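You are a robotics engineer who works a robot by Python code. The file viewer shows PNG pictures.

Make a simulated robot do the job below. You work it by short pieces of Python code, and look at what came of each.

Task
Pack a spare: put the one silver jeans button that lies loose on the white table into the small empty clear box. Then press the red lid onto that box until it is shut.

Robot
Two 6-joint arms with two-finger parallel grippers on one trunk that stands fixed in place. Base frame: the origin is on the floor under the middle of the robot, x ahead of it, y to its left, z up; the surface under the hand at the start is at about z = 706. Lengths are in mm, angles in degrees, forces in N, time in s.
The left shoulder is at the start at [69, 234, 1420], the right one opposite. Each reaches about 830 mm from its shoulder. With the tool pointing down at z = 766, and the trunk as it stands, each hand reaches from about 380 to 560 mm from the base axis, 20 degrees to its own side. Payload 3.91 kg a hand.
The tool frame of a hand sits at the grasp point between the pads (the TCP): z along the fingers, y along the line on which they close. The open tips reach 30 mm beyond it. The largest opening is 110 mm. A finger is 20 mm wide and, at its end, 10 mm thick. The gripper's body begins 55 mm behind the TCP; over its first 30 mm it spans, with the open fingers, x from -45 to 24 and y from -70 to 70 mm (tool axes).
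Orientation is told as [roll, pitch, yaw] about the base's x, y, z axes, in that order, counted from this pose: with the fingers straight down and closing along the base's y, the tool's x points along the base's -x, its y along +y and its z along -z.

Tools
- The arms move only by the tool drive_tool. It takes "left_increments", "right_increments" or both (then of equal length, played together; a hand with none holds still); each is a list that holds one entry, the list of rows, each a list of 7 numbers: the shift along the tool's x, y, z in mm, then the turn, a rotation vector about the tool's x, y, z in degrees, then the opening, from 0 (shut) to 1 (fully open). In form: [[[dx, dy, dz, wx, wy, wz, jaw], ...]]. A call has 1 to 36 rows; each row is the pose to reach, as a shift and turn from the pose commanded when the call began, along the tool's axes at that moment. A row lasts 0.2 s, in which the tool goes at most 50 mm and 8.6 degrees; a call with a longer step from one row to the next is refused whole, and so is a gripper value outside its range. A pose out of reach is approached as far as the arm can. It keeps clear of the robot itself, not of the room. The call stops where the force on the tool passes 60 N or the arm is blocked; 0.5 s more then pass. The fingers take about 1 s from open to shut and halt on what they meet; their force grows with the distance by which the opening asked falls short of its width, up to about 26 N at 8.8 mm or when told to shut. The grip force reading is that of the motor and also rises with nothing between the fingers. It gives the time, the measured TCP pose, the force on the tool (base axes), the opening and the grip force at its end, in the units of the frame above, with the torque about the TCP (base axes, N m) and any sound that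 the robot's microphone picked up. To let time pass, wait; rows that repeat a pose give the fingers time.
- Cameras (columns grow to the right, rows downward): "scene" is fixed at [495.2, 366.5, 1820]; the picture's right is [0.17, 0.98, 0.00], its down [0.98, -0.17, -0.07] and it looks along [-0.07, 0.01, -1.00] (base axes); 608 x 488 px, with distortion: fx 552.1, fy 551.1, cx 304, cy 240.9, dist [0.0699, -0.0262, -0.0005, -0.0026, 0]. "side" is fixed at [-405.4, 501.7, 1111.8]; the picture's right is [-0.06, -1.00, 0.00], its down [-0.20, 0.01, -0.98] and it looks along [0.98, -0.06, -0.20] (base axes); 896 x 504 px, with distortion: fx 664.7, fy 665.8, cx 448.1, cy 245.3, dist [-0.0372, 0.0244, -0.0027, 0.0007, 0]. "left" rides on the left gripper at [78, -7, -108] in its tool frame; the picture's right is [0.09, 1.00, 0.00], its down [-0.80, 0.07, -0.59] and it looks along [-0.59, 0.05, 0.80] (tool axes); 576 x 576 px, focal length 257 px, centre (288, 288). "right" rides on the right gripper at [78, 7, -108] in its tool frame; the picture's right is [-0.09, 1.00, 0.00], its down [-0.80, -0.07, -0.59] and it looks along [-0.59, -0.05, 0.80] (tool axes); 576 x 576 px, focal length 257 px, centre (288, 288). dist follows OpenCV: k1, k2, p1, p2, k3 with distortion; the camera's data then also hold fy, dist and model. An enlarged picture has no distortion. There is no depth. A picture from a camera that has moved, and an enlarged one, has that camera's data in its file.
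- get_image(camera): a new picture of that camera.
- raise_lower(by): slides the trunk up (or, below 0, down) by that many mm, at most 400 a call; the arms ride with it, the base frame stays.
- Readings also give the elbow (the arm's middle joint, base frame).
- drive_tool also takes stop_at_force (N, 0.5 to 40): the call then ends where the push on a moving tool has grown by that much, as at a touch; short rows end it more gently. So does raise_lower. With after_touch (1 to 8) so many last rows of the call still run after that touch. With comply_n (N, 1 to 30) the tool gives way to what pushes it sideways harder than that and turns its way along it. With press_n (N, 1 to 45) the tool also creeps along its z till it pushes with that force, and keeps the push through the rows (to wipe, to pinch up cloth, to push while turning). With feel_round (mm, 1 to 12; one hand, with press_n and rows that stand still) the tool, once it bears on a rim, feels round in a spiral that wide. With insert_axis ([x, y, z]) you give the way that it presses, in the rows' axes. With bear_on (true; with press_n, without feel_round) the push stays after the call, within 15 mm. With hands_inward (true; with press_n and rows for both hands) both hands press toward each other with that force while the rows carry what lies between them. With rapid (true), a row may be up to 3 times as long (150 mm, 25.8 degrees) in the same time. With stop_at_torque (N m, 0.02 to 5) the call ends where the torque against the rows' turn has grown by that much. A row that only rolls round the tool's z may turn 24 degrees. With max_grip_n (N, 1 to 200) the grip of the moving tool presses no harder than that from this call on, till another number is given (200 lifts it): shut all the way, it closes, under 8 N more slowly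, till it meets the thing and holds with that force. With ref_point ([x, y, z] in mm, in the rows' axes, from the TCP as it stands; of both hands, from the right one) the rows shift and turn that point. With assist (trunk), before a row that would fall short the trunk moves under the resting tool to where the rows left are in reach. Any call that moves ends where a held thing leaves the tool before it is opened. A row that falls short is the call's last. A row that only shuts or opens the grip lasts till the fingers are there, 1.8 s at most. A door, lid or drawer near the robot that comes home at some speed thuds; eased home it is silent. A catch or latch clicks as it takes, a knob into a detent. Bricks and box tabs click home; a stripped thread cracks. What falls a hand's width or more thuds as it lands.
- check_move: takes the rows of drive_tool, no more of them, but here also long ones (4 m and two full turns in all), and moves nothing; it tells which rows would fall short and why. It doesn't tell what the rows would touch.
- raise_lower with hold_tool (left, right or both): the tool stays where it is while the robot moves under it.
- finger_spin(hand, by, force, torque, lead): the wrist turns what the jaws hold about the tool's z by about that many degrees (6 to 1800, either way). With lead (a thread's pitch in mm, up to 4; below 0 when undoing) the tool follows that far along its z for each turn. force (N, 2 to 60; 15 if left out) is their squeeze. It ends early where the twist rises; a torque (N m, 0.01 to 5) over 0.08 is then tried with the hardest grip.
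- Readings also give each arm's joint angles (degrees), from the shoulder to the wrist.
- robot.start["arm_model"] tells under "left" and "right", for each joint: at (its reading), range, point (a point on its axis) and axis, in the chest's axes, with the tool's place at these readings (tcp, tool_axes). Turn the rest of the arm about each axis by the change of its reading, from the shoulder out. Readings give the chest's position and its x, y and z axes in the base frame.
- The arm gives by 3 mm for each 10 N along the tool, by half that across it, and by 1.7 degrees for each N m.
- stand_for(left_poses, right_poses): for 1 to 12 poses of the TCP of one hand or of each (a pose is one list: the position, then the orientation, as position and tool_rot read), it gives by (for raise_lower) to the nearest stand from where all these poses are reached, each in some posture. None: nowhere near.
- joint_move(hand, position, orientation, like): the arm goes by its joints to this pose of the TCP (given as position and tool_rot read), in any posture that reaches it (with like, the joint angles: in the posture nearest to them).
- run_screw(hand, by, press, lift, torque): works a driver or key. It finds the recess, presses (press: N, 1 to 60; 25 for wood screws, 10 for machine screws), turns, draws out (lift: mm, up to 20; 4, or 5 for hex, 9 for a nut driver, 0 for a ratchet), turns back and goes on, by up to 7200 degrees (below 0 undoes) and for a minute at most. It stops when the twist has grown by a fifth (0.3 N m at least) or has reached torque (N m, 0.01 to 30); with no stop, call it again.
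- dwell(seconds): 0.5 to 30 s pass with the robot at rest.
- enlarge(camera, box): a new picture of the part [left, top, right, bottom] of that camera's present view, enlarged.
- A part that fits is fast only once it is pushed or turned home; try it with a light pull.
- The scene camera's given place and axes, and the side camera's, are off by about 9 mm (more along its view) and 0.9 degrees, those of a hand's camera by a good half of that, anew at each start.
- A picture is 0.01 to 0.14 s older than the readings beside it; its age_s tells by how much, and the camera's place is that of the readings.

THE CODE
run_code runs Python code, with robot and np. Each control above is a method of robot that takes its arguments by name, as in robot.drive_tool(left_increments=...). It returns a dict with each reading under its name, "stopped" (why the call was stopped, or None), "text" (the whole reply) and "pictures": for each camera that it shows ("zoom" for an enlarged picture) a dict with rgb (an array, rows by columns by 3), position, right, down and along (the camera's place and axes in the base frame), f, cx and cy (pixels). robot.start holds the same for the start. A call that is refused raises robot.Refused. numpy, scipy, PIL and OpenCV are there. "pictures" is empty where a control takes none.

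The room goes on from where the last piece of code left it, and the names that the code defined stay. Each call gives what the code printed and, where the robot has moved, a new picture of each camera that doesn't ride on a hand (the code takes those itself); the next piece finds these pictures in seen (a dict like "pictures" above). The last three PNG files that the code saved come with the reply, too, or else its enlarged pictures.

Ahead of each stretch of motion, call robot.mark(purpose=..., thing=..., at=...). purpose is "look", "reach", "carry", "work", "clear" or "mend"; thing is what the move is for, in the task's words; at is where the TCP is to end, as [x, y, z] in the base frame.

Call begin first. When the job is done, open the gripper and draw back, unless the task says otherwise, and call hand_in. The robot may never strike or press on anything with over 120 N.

Request:
begin()

```text
The code runs in /workdir/runs/start0.
time_s: 0.0
left_position: [235.4, 693.8, 1058.3]
left_tool_rot: [-0.2, 0.1, 0.0]
left_force: [-0.3, 0.5, 0.4]
left_ft_torque: [0.02, -0.01, 0.04]
left_opening: 110.2
left_finger_force: 0.1
left_joint angles: [-40.4, 89.7, 0.0, 81.4, 100.5, -52.0, -22.7]
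left_elbow: [27.4, 582.1, 1428.0]
right_position: [595.1, 81.8, 1180.8]
right_tool_rot: [-0.1, 0.1, -0.1]
right_force: [-0.2, -0.2, 0.0]
right_ft_torque: [-0.02, 0.02, 0.0]
right_opening: 110.0
right_finger_force: 0.0
right_joint angles: [63.1, -21.8, 0.0, 55.3, -3.6, -115.0, 30.3]
right_elbow: [357.4, -60.2, 1266.1]
trunk travel left (down, up): [-911.0, 29.0]
chest position: [3.6, 4.2, 1414.9]
chest axes: [[1.0, 0.0, -0.0032], [0.0, 1.0, -0.0035], [0.0032, 0.0035, 1.0]]
at 0 s; pictures: scene, side
```

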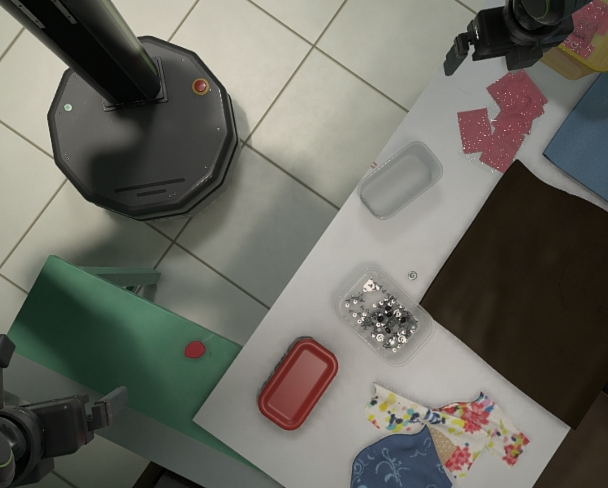

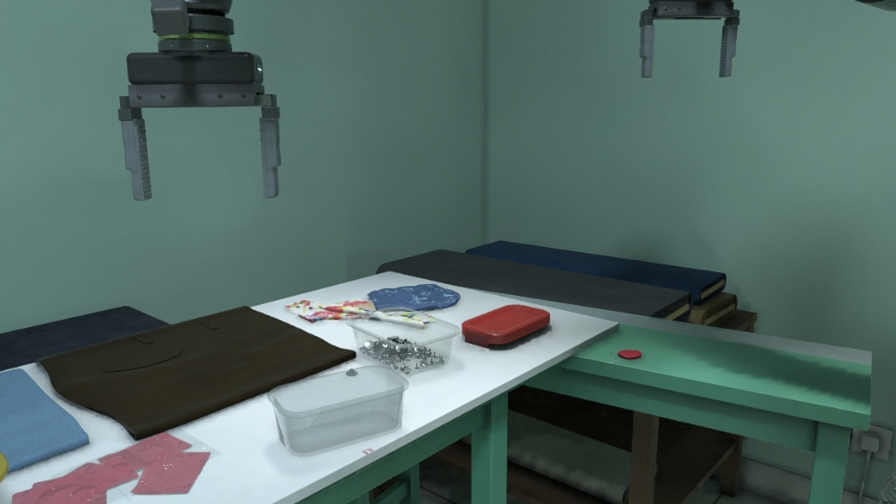

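```python
from PIL import Image
import cv2
print(robot.start.keys())
print(robot.start['arm_model'])
def save(p,n): Image.fromarray(p['rgb']).save(n)
z1=robot.enlarge(camera='scene',box=[340,120,460,240])['pictures']['zoom']; save(z1,'a.png')
z2=robot.enlarge(camera='scene',box=[240,320,360,440])['pictures']['zoom']; save(z2,'b.png')
z3=robot.enlarge(camera='scene',box=[370,235,450,315])['pictures']['zoom']; save(z3,'c.png')
for z in (z1,z2,z3): print({k:(v if k!='rgb' else v.shape) for k,v in z.items()})
print({k:(v if k!='rgb' else v.shape) for k,v in robot.start['pictures']['scene'].items()})
```

```text
dict_keys(['stopped', 'text', 'time_s', 'left_position', 'left_tool_rot', 'left_force', 'left_ft_torque', 'left_opening', 'left_finger_force', 'left_joint angles', 'left_elbow', 'right_position', 'right_tool_rot', 'right_force', 'right_ft_torque', 'right_opening', 'right_finger_force', 'right_joint angles', 'right_elbow', 'trunk travel left (down, up)', 'chest position', 'chest axes', 'pictures', 'arm_model'])
{'left': {'at': [-40.45, 89.66, 0.0, 81.43, 100.53, -52.02, -22.7], 'range': [[-66.0, 170.0], [-23.0, 147.0], [0.0, 0.0], [2.0, 144.0], [-164.0, 164.0], [-115.0, 115.0], [-172.0, 172.0]], 'point': [[75.5, 160.1, 1.0], [64.2, 229.0, 5.2], [47.0, 332.4, 11.0], [21.9, 577.0, 12.1], [84.2, 624.5, -41.5], [228.1, 685.2, -161.9], [228.4, 685.5, -216.9]], 'axis': [[0.0008, -0.968, -0.2508], [0.763, 0.1627, -0.6256], [0.0, 0.0, 0.0], [-0.6251, -0.0605, -0.7782], [-0.73, -0.3077, 0.6103], [0.386, -0.9225, -0.0034], [-0.0045, -0.0056, 1.0]], 'slides': [False, False, False, False, False, False, False], 'tcp': [229.0, 686.2, -351.9], 'tool_axes': [[-1.0, -0.0001, -0.0045], [-0.0001, 1.0, 0.0056], [0.0045, 0.0056, -1.0]]}, 'right': {'at': [63.12, -21.78, 0.0, 55.28, -3.6, -115.04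, 30.32], 'range': [[-66.0, 170.0], [-23.0, 147.0], [0.0, 0.0], [2.0, 144.0], [-164.0, 164.0], [-115.0, 115.0], [-172.0, 172.0]], 'point': [[75.5, -169.9, -0.2], [90.9, -237.6, 8.9], [166.8, -187.0, -43.2], [352.7, -64.5, -147.3], [431.9, -16.9, -125.4], [585.9, 72.5, -40.7], [586.1, 72.8, -95.7]], 'axis': [[-0.0008, -0.9698, 0.244], [-0.4493, -0.2177, -0.8665], [0.0, 0.0, 0.0], [0.5257, -0.8486, -0.0594], [0.7807, 0.4536, 0.4299], [0.5035, -0.864, -0.0028], [0.0049, 0.0061, -1.0]], 'slides': [False, False, False, False, False, False, False], 'tcp': [586.8, 73.7, -230.7], 'tool_axes': [[-1.0, 0.0016, -0.0049], [0.0015, 1.0, 0.0061], [0.0049, 0.0061, -1.0]]}}
{'position': array([ 495.2,  366.5, 1820. ]), 'right': array([0.1723, 0.985 , 0.    ]), 'down': array([ 0.9823, -0.1719, -0.0748]), 'along': array([-0.0737,  0.0129, -0.9972]), 'f': 2242.2, 'cx': -84.7, 'cy': 489.9, 'age_s': 0.054, 'rgb': (486, 608, 3)}
{'position': array([ 495.2,  366.5, 1820. ]), 'right': array([0.1723, 0.985 , 0.    ]), 'down': array([ 0.9823, -0.1719, -0.0748]), 'along': array([-0.0737,  0.0129, -0.9972]), 'f': 2260.5, 'cx': 320.0, 'cy': -323.8, 'age_s': 0.054, 'rgb': (486, 608, 3)}
{'position': array([ 495.2,  366.5, 1820. ]), 'right': array([0.1723, 0.985 , 0.    ]), 'down': array([ 0.9823, -0.1719, -0.0748]), 'along': array([-0.0737,  0.0129, -0.9972]), 'f': 3355.4, 'cx': -338.9, 'cy': 35.8, 'age_s': 0.054, 'rgb': (486, 608, 3)}
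{'position': array([ 495.2,  366.5, 1820. ]), 'right': array([0.1723, 0.985 , 0.    ]), 'down': array([ 0.9823, -0.1719, -0.0748]), 'along': array([-0.0737,  0.0129, -0.9972]), 'f': 552.1, 'cx': 304.0, 'cy': 240.9, 'fy': 551.1, 'dist': array([ 0.0699, -0.0262, -0.0005, -0.0026,  0.    ]), 'model': 'radial', 'age_s': 0.054, 'rgb': (488, 608, 3)}
at 0 s; pictures: a.png, b.png, c.png
```

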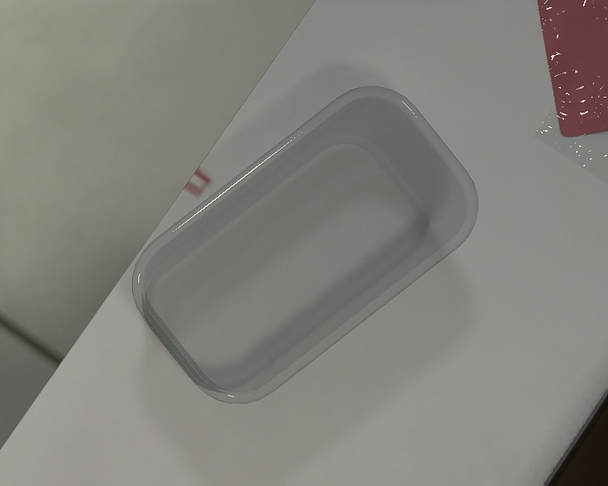

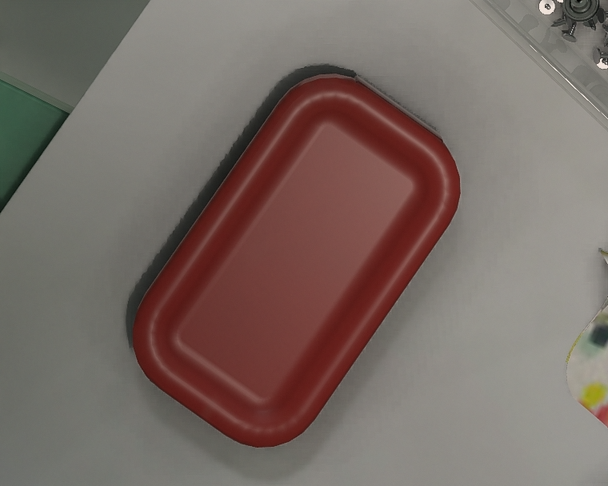

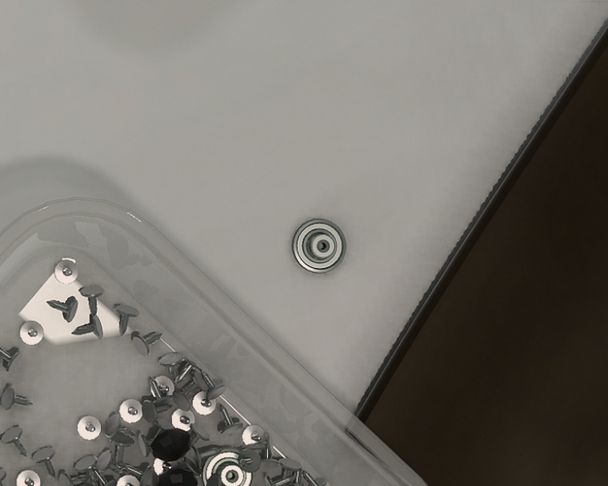

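```python
s1=robot.enlarge(camera='side',box=[255,350,425,470])['pictures']['zoom']; save(s1,'a.png')
s2=robot.enlarge(camera='side',box=[440,285,570,365])['pictures']['zoom']; save(s2,'b.png')
s3=robot.enlarge(camera='side',box=[320,305,470,395])['pictures']['zoom']; save(s3,'c.png')
for z in (s1,s2,s3): print({k:(v if k!='rgb' else v.shape) for k,v in z.items()})
```

```text
{'position': array([-405.4,  501.7, 1111.8]), 'right': array([-0.0591, -0.9983,  0.    ]), 'down': array([-0.2037,  0.0121, -0.979 ]), 'along': array([ 0.9773, -0.0579, -0.204 ]), 'f': 2755.9, 'cx': 899.9, 'cy': -434.5, 'age_s': 0.082, 'rgb': (506, 896, 3)}
{'position': array([-405.4,  501.7, 1111.8]), 'right': array([-0.0591, -0.9983,  0.    ]), 'down': array([-0.2037,  0.0121, -0.979 ]), 'along': array([ 0.9773, -0.0579, -0.204 ]), 'f': 4183.0, 'cx': 88.9, 'cy': -249.7, 'age_s': 0.082, 'rgb': (506, 896, 3)}
{'position': array([-405.4,  501.7, 1111.8]), 'right': array([-0.0591, -0.9983,  0.    ]), 'down': array([-0.2037,  0.0121, -0.979 ]), 'along': array([ 0.9773, -0.0579, -0.204 ]), 'f': 3705.3, 'cx': 745.5, 'cy': -332.5, 'age_s': 0.082, 'rgb': (506, 896, 3)}
at 0 s; pictures: a.png, b.png, c.png
```

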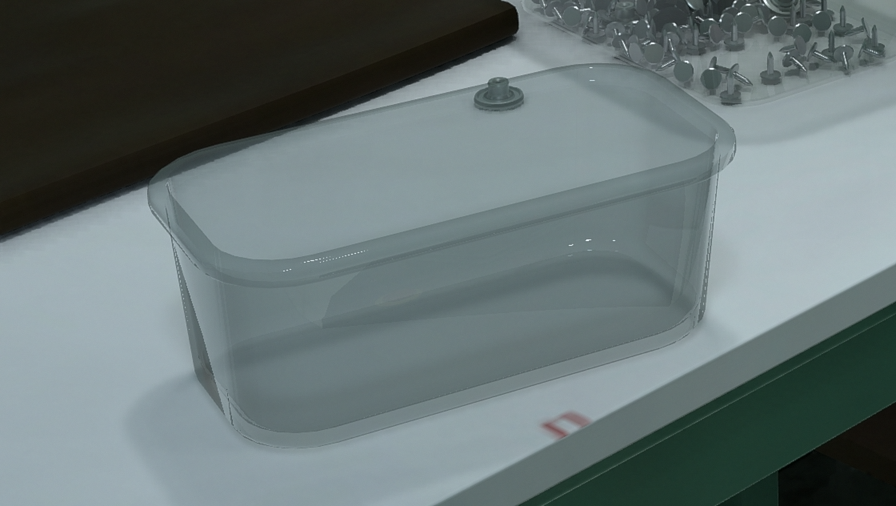

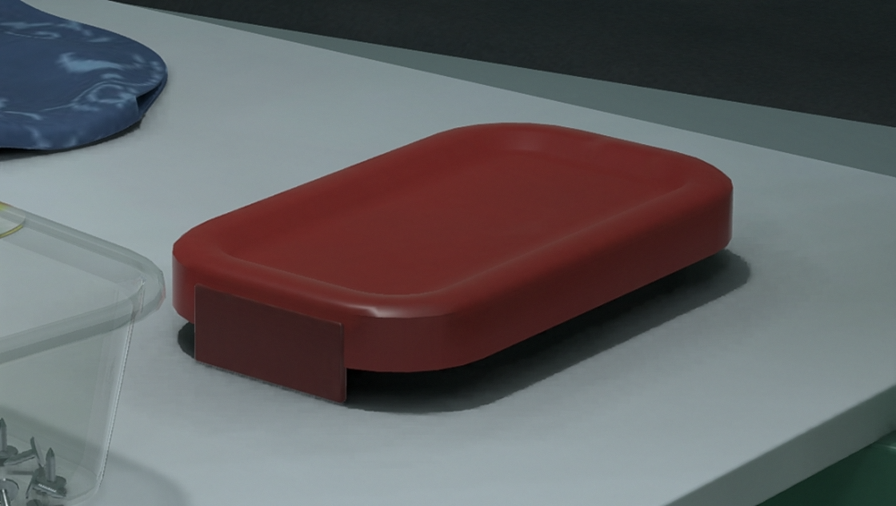

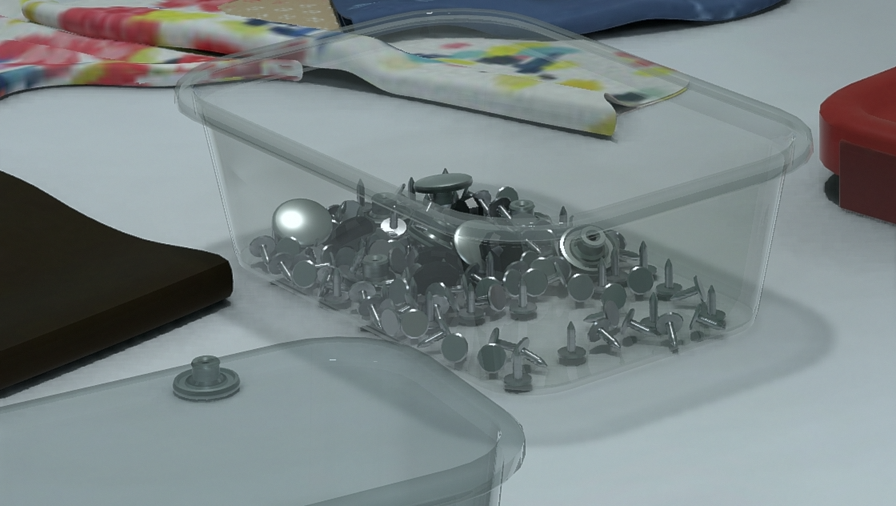

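```python
def ray(p,u,v):
    if 'dist' in p:
        K=np.array([[p['f'],0,p['cx']],[0,p['fy'],p['cy']],[0,0,1.]])
        x,y=cv2.undistortPoints(np.array([[[u,v]]],float),K,np.array(p['dist']))[0,0]
    else:
        x=(u-p['cx'])/p['f']; y=(v-p['cy'])/p.get('fy',p['f'])
    d=p['along']+x*p['right']+y*p['down']
    return np.array(p['position'],float),d/np.linalg.norm(d)
def onz(p,u,v,z):
    o,d=ray(p,u,v); return o+d*(z-o[2])/d[2]
def tri(*obs):
    A=np.zeros((3,3));b=np.zeros(3);R=[]
    for p,u,v in obs:
        o,d=ray(p,u,v);M=np.eye(3)-np.outer(d,d);A+=M;b+=M@o;R.append((o,M))
    X=np.linalg.solve(A,b)
    return X.round(1),[round(float(np.linalg.norm(M@(X-o))),1) for o,M in R]
def proj(p,X):
    X=np.atleast_2d(X)-p['position']
    c=np.stack([X@p['right'],X@p['down'],X@p['along']],1)
    if 'dist' in p:
        K=np.array([[p['f'],0,p['cx']],[0,p['fy'],p['cy']],[0,0,1.]])
        return cv2.projectPoints(c,np.zeros(3),np.zeros(3),K,np.array(p['dist']))[0][:,0]
    return np.stack([p['cx']+p['f']*c[:,0]/c[:,2],p['cy']+p['f']*c[:,1]/c[:,2]],1)
print('button top',tri((z3,323,245),(s1,498,80)), tri((z3,323,245),(s3,205,360)))
print('button disc',tri((z3,319.5,245),(s1,498.5,96)))
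sc=robot.start['pictures']['scene']; sd=robot.start['pictures']['side']
print('table corner',tri((sc,193,420),(sd,618,323)))
print('red mark',tri((z1,198,182),(s1,565,425)))
print('tab corners top',tri((z2,356,75),(s2,343,323)),tri((z2,441,136),(s2,196,286)))
for z in (706,760,770):
  print(z,[onz(z1,u,v,z).round(1) for u,v in [(133,285),(370,87),(478,205),(240,403)]])
for z in (706,730):
  print(z,[onz(z2,u,v,z).round(1) for u,v in [(134,340),(330,75),(461,190),(265,447)]])
print(np.linalg.norm(onz(z3,292,245,708)-onz(z3,347,245,708)))
l=robot.get_image(camera='left')['pictures']['left']; r=robot.get_image(camera='right')['pictures']['right']
save(l,'a.png');save(r,'b.png')
```

```text
button top (array([518.5, 584.5, 733.9]), [4.9, 4.9]) (array([518.5, 584.6, 733.7]), [4.9, 4.9])
button disc (array([518.4, 584.6, 727.9]), [4.9, 4.9])
table corner (array([719. , 119.7, 730.3]), [7.3, 7.3])
red mark (array([288.3, 548.4, 727.5]), [4.0, 4.0])
tab corners top (array([604.3, 370.7, 750.6]), [6.1, 6.1]) (array([639. , 405.3, 749.1]), [6.4, 6.4])
706 [array([330.1, 506.3, 706. ]), array([251.4, 642.3, 706. ]), array([320.1, 684.5, 706. ]), array([397.9, 548.2, 706. ])]
760 [array([338.1, 499.5, 760. ]), array([263.2, 628.9, 760. ]), array([328.6, 669.1, 760. ]), array([402.6, 539.4, 760. ])]
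770 [array([339.6, 498.2, 770. ]), array([265.4, 626.4, 770. ]), array([330.1, 666.2, 770. ]), array([403.5, 537.8, 770. ])]
706 [array([714.4, 236.8, 706. ]), array([605.9, 352.1, 706. ]), array([671.3, 405.2, 706. ]), array([775.2, 290.6, 706. ])]
730 [array([709.7, 239.6, 730. ]), array([603.5, 352.4, 730. ]), array([667.5, 404.4, 730. ]), array([769.2, 292.2, 730. ])]
18.192632327512335
at 0 s; pictures: a.png, b.png
```

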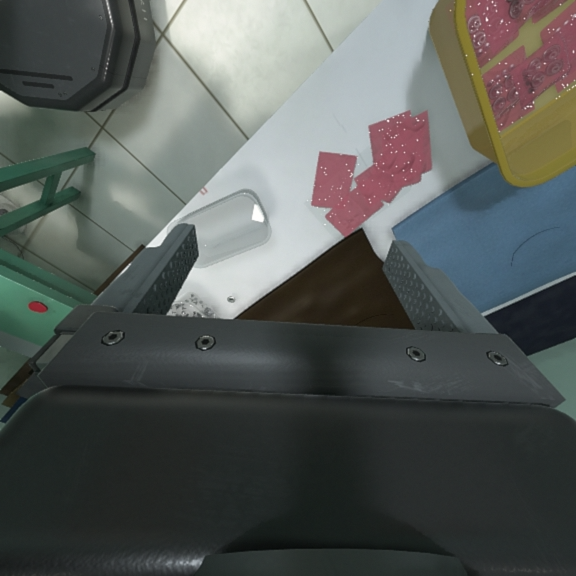

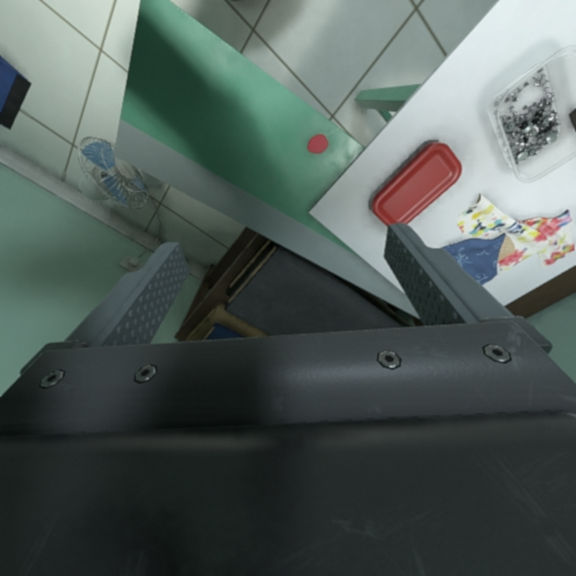

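```python
def zoom(cam,box): return robot.enlarge(camera=cam,box=box)['pictures']['zoom']
sfl=zoom('side',[110,120,300,220]); save(sfl,'a.png')
sfr=zoom('side',[620,10,760,90]); save(sfr,'b.png')
lz=zoom('left',[160,170,300,310]); save(lz,'c.png')
from scipy.spatial.transform import Rotation as Rot
R0=np.diag([-1.,1,-1])
def toolR(rpy): return Rot.from_euler('xyz',rpy,degrees=True).as_matrix()@R0
st=robot.start
for h,p in (('left',sfl),('right',sfr)):
    R=toolR(st[h+'_tool_rot']);t=np.array(st[h+'_position'])
    print(h,proj(p,[t+R@np.array([10,y,30]) for y in (65,55,-55,-65)]).round(1))
print({k:v for k,v in l.items() if k!='rgb'})
for yaw in (-47,133):
  print(robot.stand_for(left_poses=[[518,585,740,0,0,yaw],[335,583,745,0,0,yaw-13],[686,322,745,0,0,yaw],[686,322,840,0,0,yaw],[335,583,850,0,0,yaw-13]])['text'])
print(robot.stand_for(left_poses=[[518,585,740,0,0,-47],[335,583,745,0,0,-60]])['text'])
print(robot.stand_for(left_poses=[[686,322,745,0,0,-47]])['text'])
```

```text
left [[118.1 386. ]
 [169.3 385.5]
 [726.  379.2]
 [776.  378.7]]
right [[181.  441.2]
 [222.6 441.2]
 [676.9 441.4]
 [717.9 441.4]]
{'position': array([ 158.7,  687.4, 1167.2]), 'right': array([-8.830e-02,  9.961e-01,  8.000e-04]), 'down': array([0.8026, 0.0707, 0.5924]), 'along': array([ 0.59  ,  0.0529, -0.8057]), 'f': 257.4, 'cx': 288.0, 'cy': 288.0, 'age_s': 0.03}
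by: None
by: None
by: -400.0
by: None
at 0 s; pictures: scene, side, a.png, b.png, c.png
```

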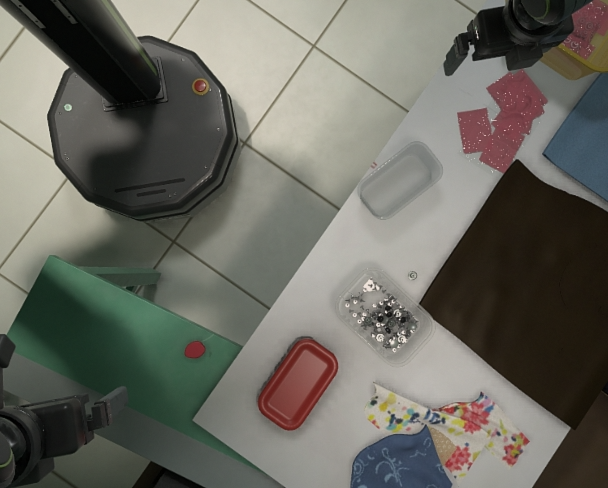

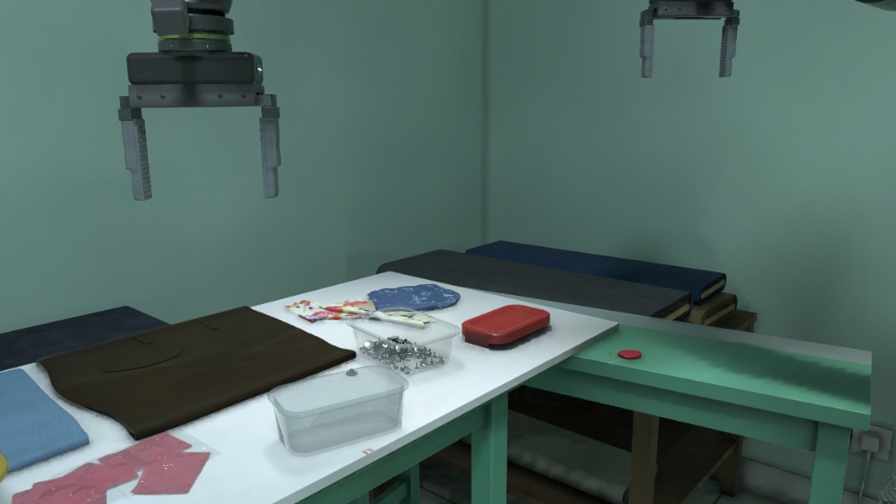

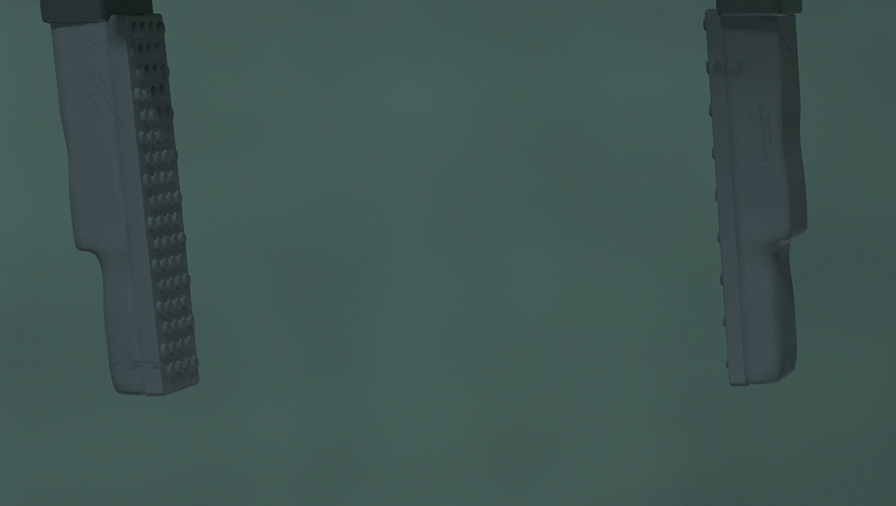

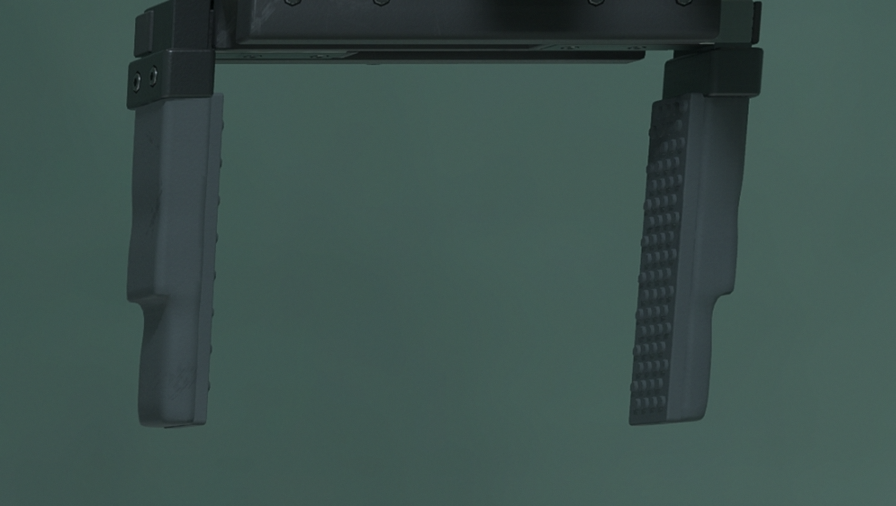

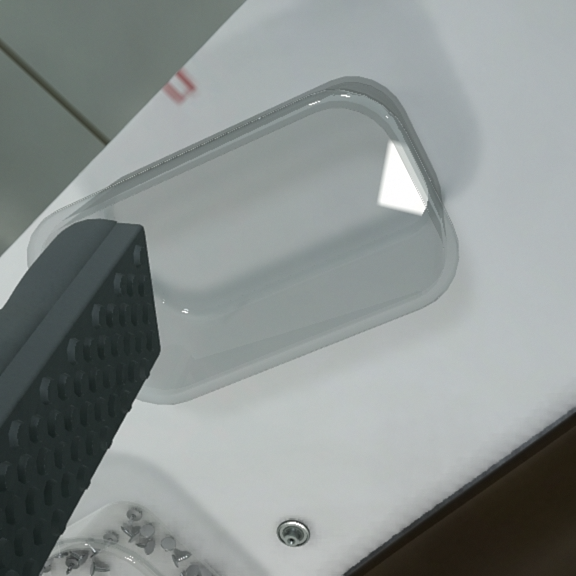

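```python
def mosaic(items,name,cols=3,sz=400):
    ims=[];out=[]
    for cam,(u,v),h in items:
        p=zoom(cam,[u-h,v-h,u+h,v+h]);H,W=p['rgb'].shape[:2];m=min(H,W)
        x0=(W-m)//2;y0=(H-m)//2;s=sz/m
        im=cv2.resize(p['rgb'][y0:y0+m,x0:x0+m],(sz,sz),interpolation=cv2.INTER_AREA)
        q=dict(p);q['rgb']=im;q['f']=p['f']*s;q['cx']=(p['cx']-x0)*s;q['cy']=(p['cy']-y0)*s
        k=len(out);q['cx']+=(k%cols)*sz;q['cy']+=(k//cols)*sz;q['cam']=cam
        im=np.clip((im.astype(float)-im.min())*255/max(1,(np.percentile(im,99.8)-im.min())),0,255).astype(np.uint8)
        out.append(q);ims.append(im)
    while len(ims)%cols: ims.append(np.zeros((sz,sz,3),np.uint8))
    M=np.vstack([np.hstack(ims[i:i+cols]) for i in range(0,len(ims),cols)])
    Image.fromarray(M).save(name);return out
mA=mosaic([('scene',(200,418),25),('side',(610,330),30),('right',(320,212),25),('scene',(195,350),25),('left',(38,307),25),('right',(318,144),25)],'a.png')
mB=mosaic([('scene',(480,130),35),('side',(170,465),38),('left',(335,180),35),('scene',(460,55),30),('scene',(110,405),30),('right',(420,185),50)],'b.png')
mC=mosaic([('left',(190,240),30),('left',(400,255),30),('right',(172,258),30),('right',(400,240),30),('scene',(520,95),35),('left',(400,135),35)],'c.png')
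```

```text
at 0 s; pictures: a.png, b.png, c.png
```

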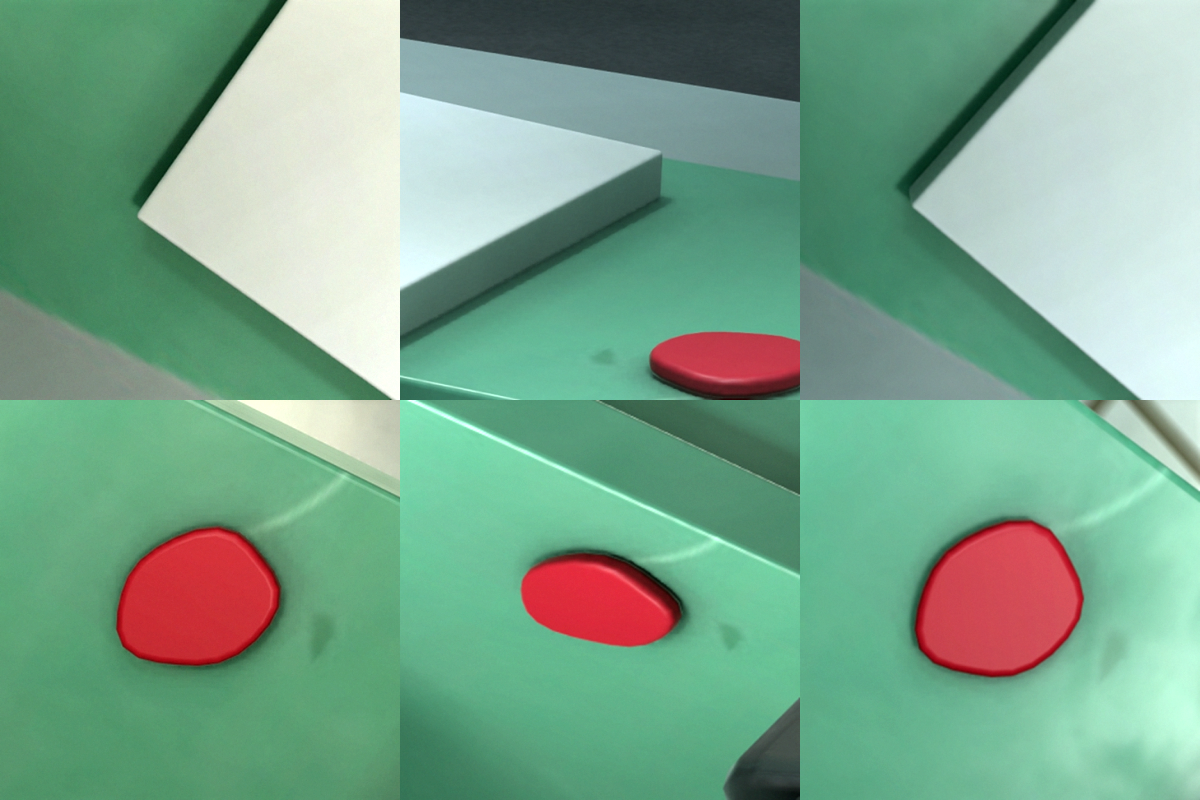

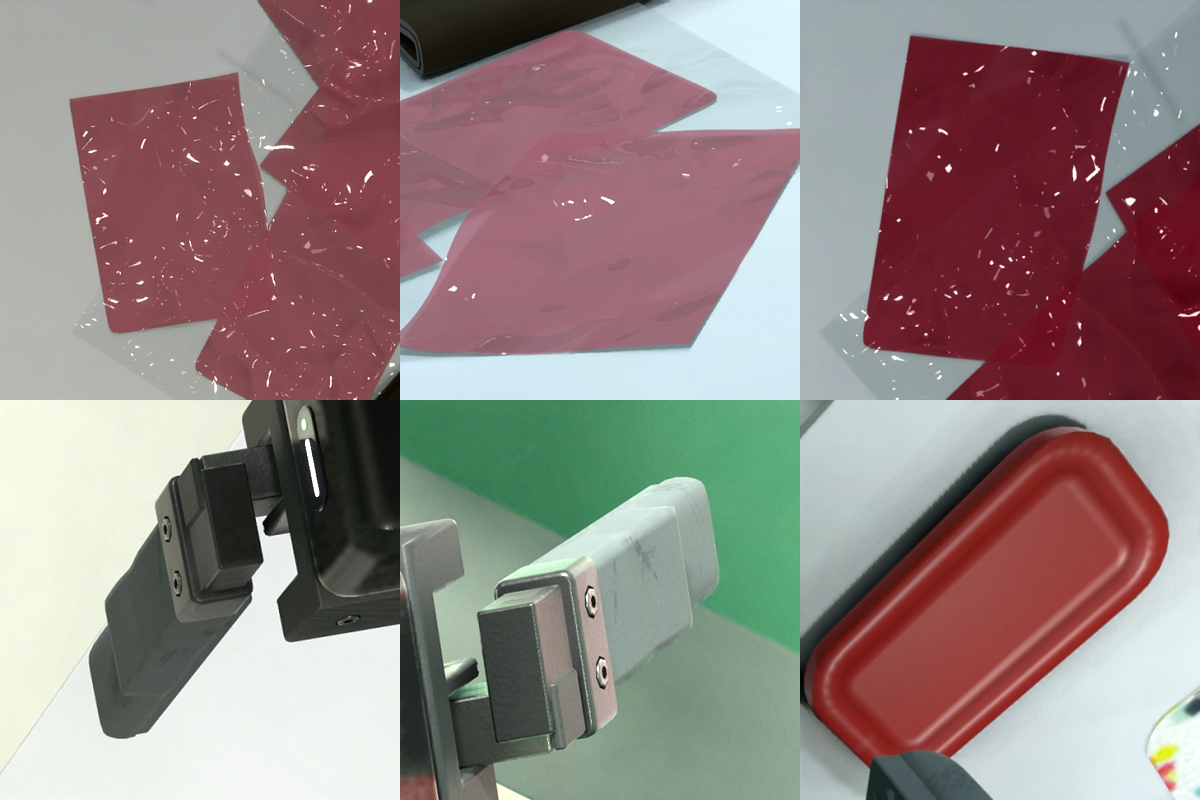

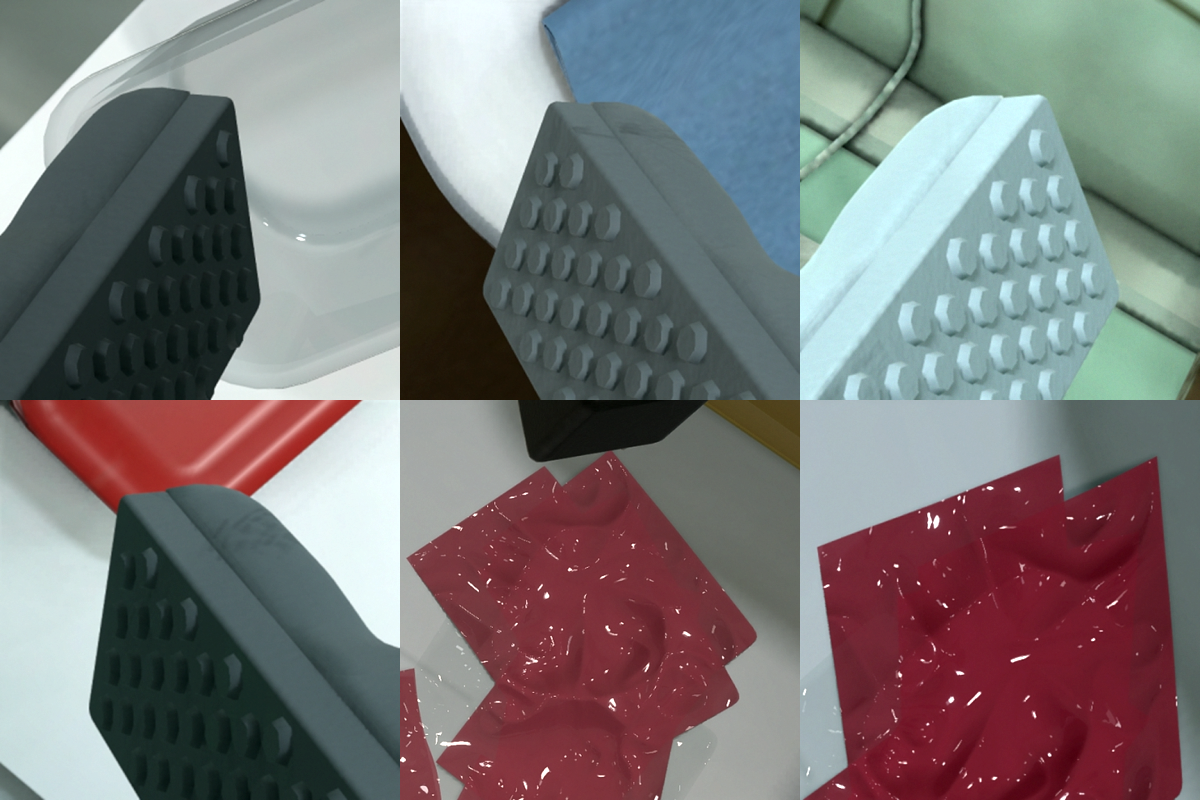

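```python
from scipy.optimize import least_squares
for p,c in ((z1,'scene'),(z2,'scene'),(z3,'scene'),(s1,'side'),(s2,'side'),(s3,'side'),(sfl,'side'),(sfr,'side'),(lz,'left'),(sc,'scene'),(sd,'side'),(l,'left'),(r,'right')): p['cam']=c
def zoom(cam,box):
    p=robot.enlarge(camera=cam,box=[int(round(b)) for b in box])['pictures']['zoom'];p['cam']=cam;return p
def pic(cam):
    p=robot.get_image(camera=cam)['pictures'][cam];p['cam']=cam;return p
LM={'corner':[(mA[0],138,215),(mA[1],662,152),(mA[2],912,205)],
'stain':[(mA[3],320,635),(mA[4],731,636),(mA[5],1113,650),(mA[1],604,357)],
'mark':[(z1,198,182),(s1,565,425),(lz,180,86)],
'btop':[(z3,323,245),(s1,498,80),(lz,292,541)],
'p1':[(mB[0],70,99),(mB[1],691,347),(mB[2],910,36)],
'p2':[(mB[0],238,73),(mB[2],1129,63)],
'p3':[(mB[0],261,165),(mB[1],443,261),(mB[2],1105,192)],
'p4':[(mC[4],407,557),(mC[5],818,547)],'p5':[(mC[4],545,467),(mC[5],1059,455)],'p6':[(mC[4],612,450),(mC[5],1157,457)],
'tab1':[(z2,356,75),(s2,343,323)],'tab2':[(z2,441,136),(s2,196,286)]}
def tp(st,h,v): return np.array(st[h+'_position'])+toolR(st[h+'_tool_rot'])@np.array(v,float)
KN=[(mC[0],232,96,tp(st,'left',(10,-55,30)),.5),(mC[0],261,302,tp(st,'left',(-10,-55,30)),.5),(mC[1],551,101,tp(st,'left',(10,55,30)),.5),(mC[1],483,292,tp(st,'left',(-10,55,30)),.5),
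(mC[2],1044,95,tp(st,'right',(10,-55,30)),.5),(mC[2],1120,290,tp(st,'right',(-10,-55,30)),.5),(mC[3],120,493,tp(st,'right',(10,55,30)),.5),(mC[3],89,712,tp(st,'right',(-10,55,30)),.5),
(sfl,163,395,tp(st,'left',(10,55,30)),1),(sfl,199,383,tp(st,'left',(-10,55,30)),1),(sfl,729,385,tp(st,'left',(10,-55,30)),1),
(sfr,206,424,tp(st,'right',(10,55,30)),1),(sfr,667,421,tp(st,'right',(10,-55,30)),1),(sfr,629,425,tp(st,'right',(-10,-55,30)),1),
(mB[3],90,650,tp(st,'left',(10,-65,29)),2),(mB[3],102,737,tp(st,'left',(-10,-65,29)),2),(mB[4],703,480,tp(st,'right',(10,65,29)),2),(mB[4],720,590,tp(st,'right',(-10,65,29)),2)]
CAMS=['scene','side','left','right'];CAL={c:np.zeros(6) for c in CAMS}
def corr(p,d=None):
    if d is None:d=CAL[p['cam']]
    A=np.stack([p['right'],p['down'],p['along']],1);B=A@Rot.from_rotvec(np.radians(d[3:])).as_matrix()
    q=dict(p);q['position']=p['position']+A@d[:3];q['right'],q['down'],q['along']=B.T;return q
def perr(q,u,v,X):
    o,d=ray(q,u,v);w=X-o;e=w-d*(w@d);return np.array([e@q['right'],e@q['down'],e@q['along']])
EXTRA=lambda P:[(P['corner'][2]-P['mark'][2])/0.7,(P['p1'][2]-P['mark'][2]-0.7)/1]
def BA(verbose=True):
    names=list(LM);x0=np.concatenate([CAL[c] for c in CAMS]+[tri(*[(corr(p),u,v) for p,u,v in LM[n]])[0] for n in names])
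    def f(x,show=False):
        D={c:x[6*i:6*i+6] for i,c in enumerate(CAMS)};P={n:x[24+3*i:27+3*i] for i,n in enumerate(names)};R=[]
        for c in CAMS:
            k=1 if c in('scene','side') else .55
            R+=list(D[c]/(k*np.array([5,5,8,.55,.55,.55])))
        for n in names:
            es=[perr(corr(p,D[p['cam']]),u,v,P[n]) for p,u,v in LM[n]]
            for e in es:R+=list(e/0.6)
            if show:print(n,P[n].round(1),[round(float(np.linalg.norm(e)),1) for e in es])
        ks=[perr(corr(p,D[p['cam']]),u,v,X) for p,u,v,X,s in KN]
        for e,k in zip(ks,KN):R+=list(e/k[4])
        if show:print([round(float(np.linalg.norm(e)),1) for e in ks]);print({c:D[c].round(2) for c in CAMS})
        return np.array(R+EXTRA(P))
    s=least_squares(f,x0)
    for i,c in enumerate(CAMS):CAL[c]=s.x[6*i:6*i+6]
    if verbose:f(s.x,True);print('cost',s.cost)
    return {n:s.x[24+3*i:27+3*i] for i,n in enumerate(names)}
P=BA()
```

```text
corner [735.1 117.6 719.2] [0.3, 0.3, 0.3]
stain [618.8 169.  705.8] [0.3, 0.1, 0.2, 0.1]
mark [303.3 554.6 719.4] [0.1, 0.2, 0.2]
btop [534.  590.6 727.3] [0.3, 0.2, 0.3]
p1 [227.7 737.7 720.2] [0.3, 0.1, 0.2]
p2 [229.  797.2 722.6] [0.0, 0.0]
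p3 [262.2 799.3 721. ] [0.2, 0.2, 0.4]
p4 [188.9 803.1 721. ] [0.1, 0.1]
p5 [164.9 857.8 719.3] [0.1, 0.1]
p6 [163.3 881.8 720.3] [0.2, 0.2]
tab1 [619.4 374.2 742.5] [0.0, 0.0]
tab2 [654.7 409.  741.2] [0.3, 0.3]
[0.4, 0.5, 0.4, 0.5, 0.6, 0.6, 0.2, 0.5, 0.2, 0.7, 1.3, 1.2, 0.5, 0.7, 1.3, 1.5, 1.5, 1.2]
{'scene': array([ 3.57, -6.48,  2.53, -1.06,  0.45, -0.04]), 'side': array([-2.52, -3.24,  0.69, -0.3 ,  0.23,  0.36]), 'left': array([-3.83,  2.33,  8.48, -0.21, -0.11,  0.09]), 'right': array([ 2.22,  2.3 , 18.19,  0.06, -0.03, -0.  ])}
cost 25.375319121303143
at 0 s; pictures: none, as the robot has not moved
```

```python
def sdf(xy,c,ang,L,W,rad):
    a=np.radians(ang);d=np.atleast_2d(xy)[:,:2]-np.array(c)[:2]
    q=np.abs(np.stack([d@[np.cos(a),np.sin(a)],d@[-np.sin(a),np.cos(a)]],1))-[L/2-rad,W/2-rad]
    return np.linalg.norm(np.maximum(q,0),axis=1)+np.minimum(q.max(1),0)-rad
def rrect(c,ang,L,W,rad,z,n=10):
    pts=[]
    for k,(sx,sy) in enumerate([(1,1),(-1,1),(-1,-1),(1,-1)]):
        for t in np.linspace(0,np.pi/2,n)+k*np.pi/2: pts.append([sx*(L/2-rad)+rad*np.cos(t),sy*(W/2-rad)+rad*np.sin(t)])
    a=np.radians(ang);pts=np.array(pts)@np.array([[np.cos(a),np.sin(a)],[-np.sin(a),np.cos(a)]])+np.array(c)[:2]
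    return np.c_[pts,np.full(len(pts),z)]
def draw(p,curves,name=None,s=1):
    im=np.ascontiguousarray(cv2.resize(p['rgb'],None,fx=s,fy=s,interpolation=cv2.INTER_CUBIC));q=corr(p)
    for c,col in zip(curves,[(0,255,0),(255,255,0),(0,255,255),(255,0,255)]*3):
        cv2.polylines(im,[((proj(q,c)*s-.5)*16).astype(np.int32)],True,col,1,cv2.LINE_AA,4)
    if name:Image.fromarray(im).save(name)
    return im
boxobs=[(z1,[(133,285),(140,255),(160,232),(240,168),(320,106),(345,91),(370,87),(402,96),(440,140),(470,178),(478,205),(466,241),(400,296),(330,350),(270,395),(240,404),(208,394),(170,352),(140,310)]),
(s1,[(148,195),(160,170),(195,151),(300,125),(420,97),(545,69),(590,63),(640,68),(700,100),(730,125),(736,145),(720,172),(600,208),(450,250),(330,282),(280,288),(225,280),(180,245)]),
(lz,[(27,250),(36,222),(60,206),(200,139),(320,82),(350,76),(380,88),(400,110),(435,180),(458,255),(450,285),(425,306),(300,356),(200,397),(170,404)])]
def fb(x): return np.concatenate([sdf(np.array([onz(corr(p),u,v,x[6]) for u,v in pts]),x[:2],*x[2:6]) for p,pts in boxobs])
s=least_squares(fb,[350,590,120,160,90,22,780]);BX=s.x;print(BX.round(1),s.fun.round(1))
lidobs=[(z2,[(134,340),(142,310),(200,222),(275,107),(300,82),(330,75),(450,152),(461,190),(450,222),(390,310),(315,420),(290,441),(262,447),(228,437),(190,411),(150,381)]),
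(mB[5],[(806,680),(820,643),(900,565),(1020,449),(1068,427),(1112,440),(1140,472),(1168,525),(1150,582),(1050,672),(960,750),(820,722),(860,758)])]
def fl(x): return np.concatenate([sdf(np.array([onz(corr(p),u,v,740) for u,v in pts]),x[:2],*x[2:6]) for p,pts in lidobs[:1]])
s=least_squares(fl,[700,325,133,165,97,25]);LD=s.x;print(LD.round(1),s.fun.round(1))
draw(s1,[rrect(BX[:2],*BX[2:7])],'a.png')
draw(s2,[rrect(LD[:2],*LD[2:6],z) for z in (719.3,727,741)],'b.png')
draw(z2,[rrect(LD[:2],*LD[2:6],z) for z in (740,)],'c.png');
```

```text
[349.8 589.1 119.  164.   95.8  29.  777.8] [-1.3 -1.6 -1.4 -1.6 -2.5 -3.3 -3.2 -1.7 -1.7 -1.6 -0.7 -0.4 -0.5 -1.5
 -2.3 -1.  -0.3 -0.  -1.2 -1.1  0.9  2.5  3.   2.9  1.9  2.7  2.2  2.
  0.5 -0.7  2.   2.4  3.4  3.4  3.1  1.3  0.1 -0.9 -0.6 -1.2 -1.6 -0.5
  2.5  3.   2.   0.9 -1.  -0.5 -1.1 -2.  -2.3 -1.8]
[700.3 332.2 135.9 171.5  97.5  30.4] [ 0.2 -0.7 -0.6  0.4  0.7  0.1 -0.7  0.5  0.6  0.1 -0.5 -0.3 -0.2  0.1
  0.1  0.2]
at 0 s; pictures: a.png, b.png, c.png
```

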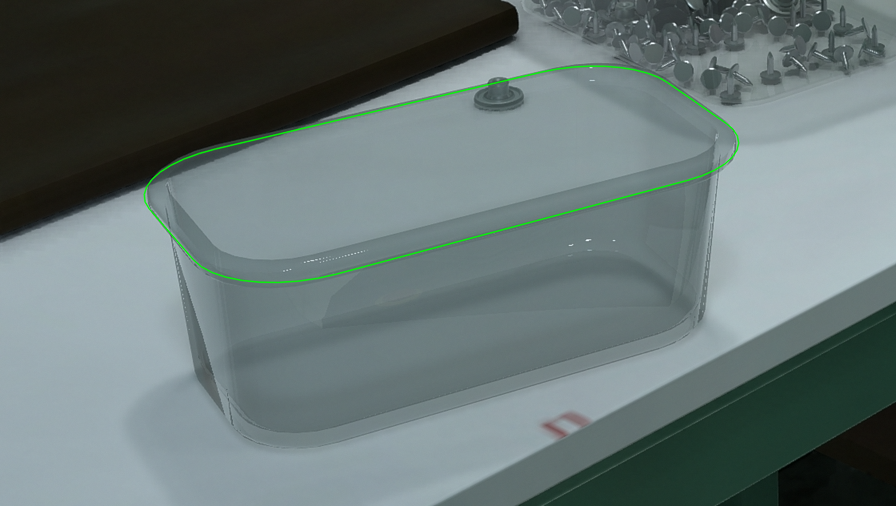

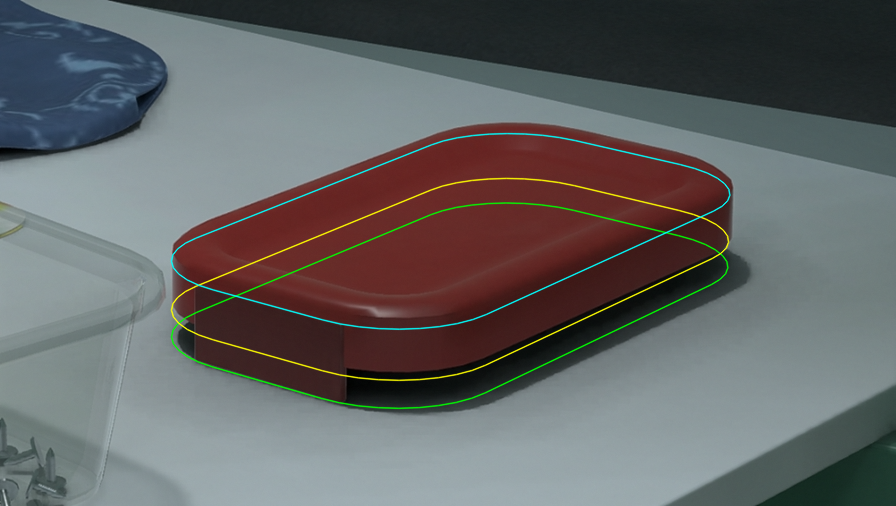

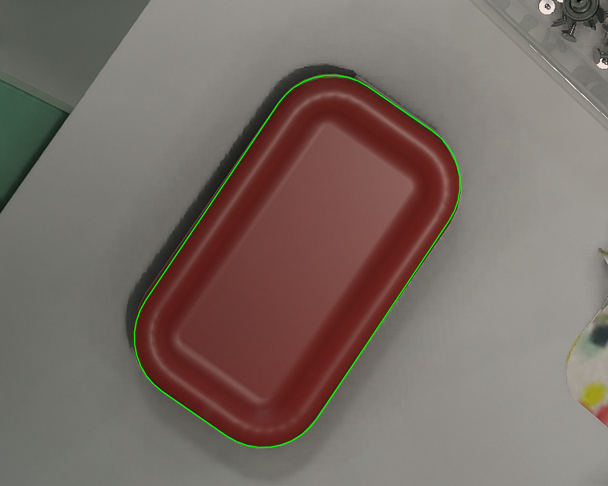

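```python
AM=robot.start['arm_model'];CH0=np.array(st['chest position']);CA=np.array(st['chest axes']).T
def rodr(a,t):
    K=np.array([[0,-a[2],a[1]],[a[2],0,-a[0]],[-a[1],a[0],0]]);return np.eye(3)+np.sin(t)*K+(1-np.cos(t))*K@K
JI=[0,1,3,4,5,6]
def fk(h,q,dz=0):
    m=AM[h];R=np.eye(3);t=np.zeros(3);pts=[];axs=[]
    for k,i in enumerate(JI):
        p=np.array(m['point'][i]);a=np.array(m['axis'][i]);a=a/np.linalg.norm(a)
        pts.append(R@p+t);axs.append(CA@R@a)
        Q=rodr(a,np.radians(q[k]-m['at'][i]));t=t+R@(p-Q@p);R=R@Q
    o=CH0+[0,0,dz]
    return o+CA@(R@np.array(m['tcp'])+t),CA@R@np.array(m['tool_axes']).T,[o+CA@p for p in pts],axs
def ik(h,pos,R,q0,dz=0):
    rg=np.array([AM[h]['range'][i] for i in JI])
    def f(q):
        p,Q,_,_=fk(h,q,dz);return np.r_[p-pos,Rot.from_matrix(Q@R.T).as_rotvec()*200]
    def J(q):
        p,Q,pts,axs=fk(h,q,dz);return np.array([np.r_[np.cross(a,p-c),a*200] for c,a in zip(pts,axs)]).T*np.pi/180
    s=least_squares(f,np.clip(q0,rg[:,0]+.01,rg[:,1]-.01),J,bounds=(rg[:,0],rg[:,1]),max_nfev=60)
    return s.x,np.linalg.norm(s.fun)
qL=np.array(st['left_joint angles'])[JI];qR=np.array(st['right_joint angles'])[JI]
print(fk('left',qL)[0],fk('left',qL)[2][2],fk('right',qR)[0])
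def TR(yaw,pitch=0,roll=0): return toolR([roll,pitch,yaw])
print(TR(-44,-20)[:,2])
np.set_printoptions(suppress=True,linewidth=160)
for dz in (-300,-350,-400,-450,-500):
    q1,e1=ik('left',np.array([534,590,750.]),TR(-50),qL,dz)
    q2,e2=ik('left',np.array([350,589,755.]),TR(-61),q1,dz)
    print(dz,'button',q1.round(),round(e1,1),'box',q2.round(),round(e2,1),fk('left',q2,dz)[2][2].round())
    for pit in (0,-15,-25,-35):
        q3,e3=ik('left',np.array([700,332,736.])-TR(-44,pit)[:,2]*20,TR(-44,pit),q2,dz)
        print('    lid',pit,q3.round(),round(e3,1),fk('left',q3,dz)[2][2].round())
    q4,e4=ik('right',np.array(st['right_position']),TR(0),qR,dz);print('   right hold',q4.round(),round(e4,1))
    q4,e4=ik('left',np.array(st['left_position']),TR(0),qL,dz);print('   left hold',q4.round(),round(e4,1))
```

```text
[ 232.02233724  689.55588806 1060.24768183] [  25.77370485  581.26925501 1425.05492127] [ 589.63402814   77.31364427 1181.99751273]
[ 0.2460287  -0.23758716 -0.93969262]
-300 button [ 33.  47.  50.  41. -93. -70.] 0.0 box [ -9.  70.  91.  70. -81. -62.] 0.0 [ 65. 563. 995.]
    lid 0 [ 64.  19.  17.  17. -83. -51.] 0.0 [ 417.  293. 1002.]
    lid -15 [ 51.  23.  42.  31. -84. -50.] 0.0 [372. 335. 936.]
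    lid -25 [ 45.  25.  49.  41. -80. -51.] 0.0 [348. 355. 915.]
    lid -35 [ 40.  28.  52.  52. -73. -54.] 0.0 [326. 372. 900.]
   right hold [ 120.   -8.    2.   27. -113.   32.] 5.5
   left hold [  -7.  107.   51.  109. -110.  -38.] 76.2
-350 button [  34.   51.   56.   43. -100.  -68.] 0.0 box [-12.  80.  95.  79. -79. -59.] 0.0 [  65.  579. 1002.]
    lid 0 [ 62.  20.  32.  17. -95. -48.] 0.0 [411. 305. 941.]
    lid -15 [ 52.  25.  49.  32. -92. -47.] 0.0 [375. 343. 895.]
    lid -25 [ 46.  27.  56.  42. -87. -47.] 0.0 [352. 364. 875.]
    lid -35 [ 41.  30.  59.  52. -80. -48.] 0.0 [329. 383. 860.]
   right hold [ 124.   -6.    3.   28. -115.   33.] 9.3
   left hold [   0.  110.   49.  106. -115.  -39.] 69.0
-400 button [  36.   54.   60.   46. -106.  -66.] 0.0 box [-17.  93.  97.  91. -73. -58.] 0.0 [  72.  584. 1030.]
    lid 0 [  63.   22.   38.   18. -103.  -47.] 0.0 [414. 311. 902.]
    lid -15 [ 54.  26.  54.  33. -99. -44.] 0.0 [382. 349. 861.]
    lid -25 [ 49.  29.  60.  44. -93. -43.] 0.0 [359. 372. 841.]
    lid -35 [ 44.  32.  64.  53. -85. -44.] 0.0 [336. 392. 825.]
   right hold [ 128.   -4.    2.   30. -115.   32.] 27.1
   left hold [  -0.  115.   46.  109. -115.  -41.] 60.1
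-450 button [  40.   57.   62.   47. -111.  -64.] 0.0 box [-24. 107.  96. 106. -67. -61.] 9.3 [  97.  571. 1060.]
    lid 0 [  66.   23.   41.   19. -109.  -46.] 0.0 [420. 314. 871.]
    lid -15 [  57.   28.   56.   35. -104.  -42.] 0.0 [391. 353. 832.]
    lid -25 [ 52.  31.  63.  45. -98. -40.] 0.0 [369. 378. 812.]
    lid -35 [ 47.  34.  67.  55. -90. -40.] 0.0 [346. 399. 795.]
   right hold [ 131.   -2.    2.   31. -115.   32.] 47.1
   left hold [   1.  120.   43.  111. -115.  -43.] 50.8
-500 button [  43.   59.   63.   49. -115.  -64.] 6.5 box [-15. 107.  93. 107. -79. -62.] 21.5 [  98.  570. 1013.]
    lid 0 [  70.   24.   41.   19. -113.  -46.] 0.0 [427. 315. 848.]
    lid -15 [  62.   29.   57.   36. -109.  -41.] 0.0 [402. 356. 808.]
    lid -25 [  56.   33.   64.   46. -103.  -38.] 0.0 [381. 381. 788.]
    lid -35 [ 51.  36.  69.  56. -95. -36.] 0.0 [358. 404. 769.]
   right hold [ 134.   -0.    3.   32. -115.   33.] 69.0
   left hold [   2.  125.   40.  111. -115.  -45.] 42.7
at 0 s; pictures: none, as the robot has not moved
```

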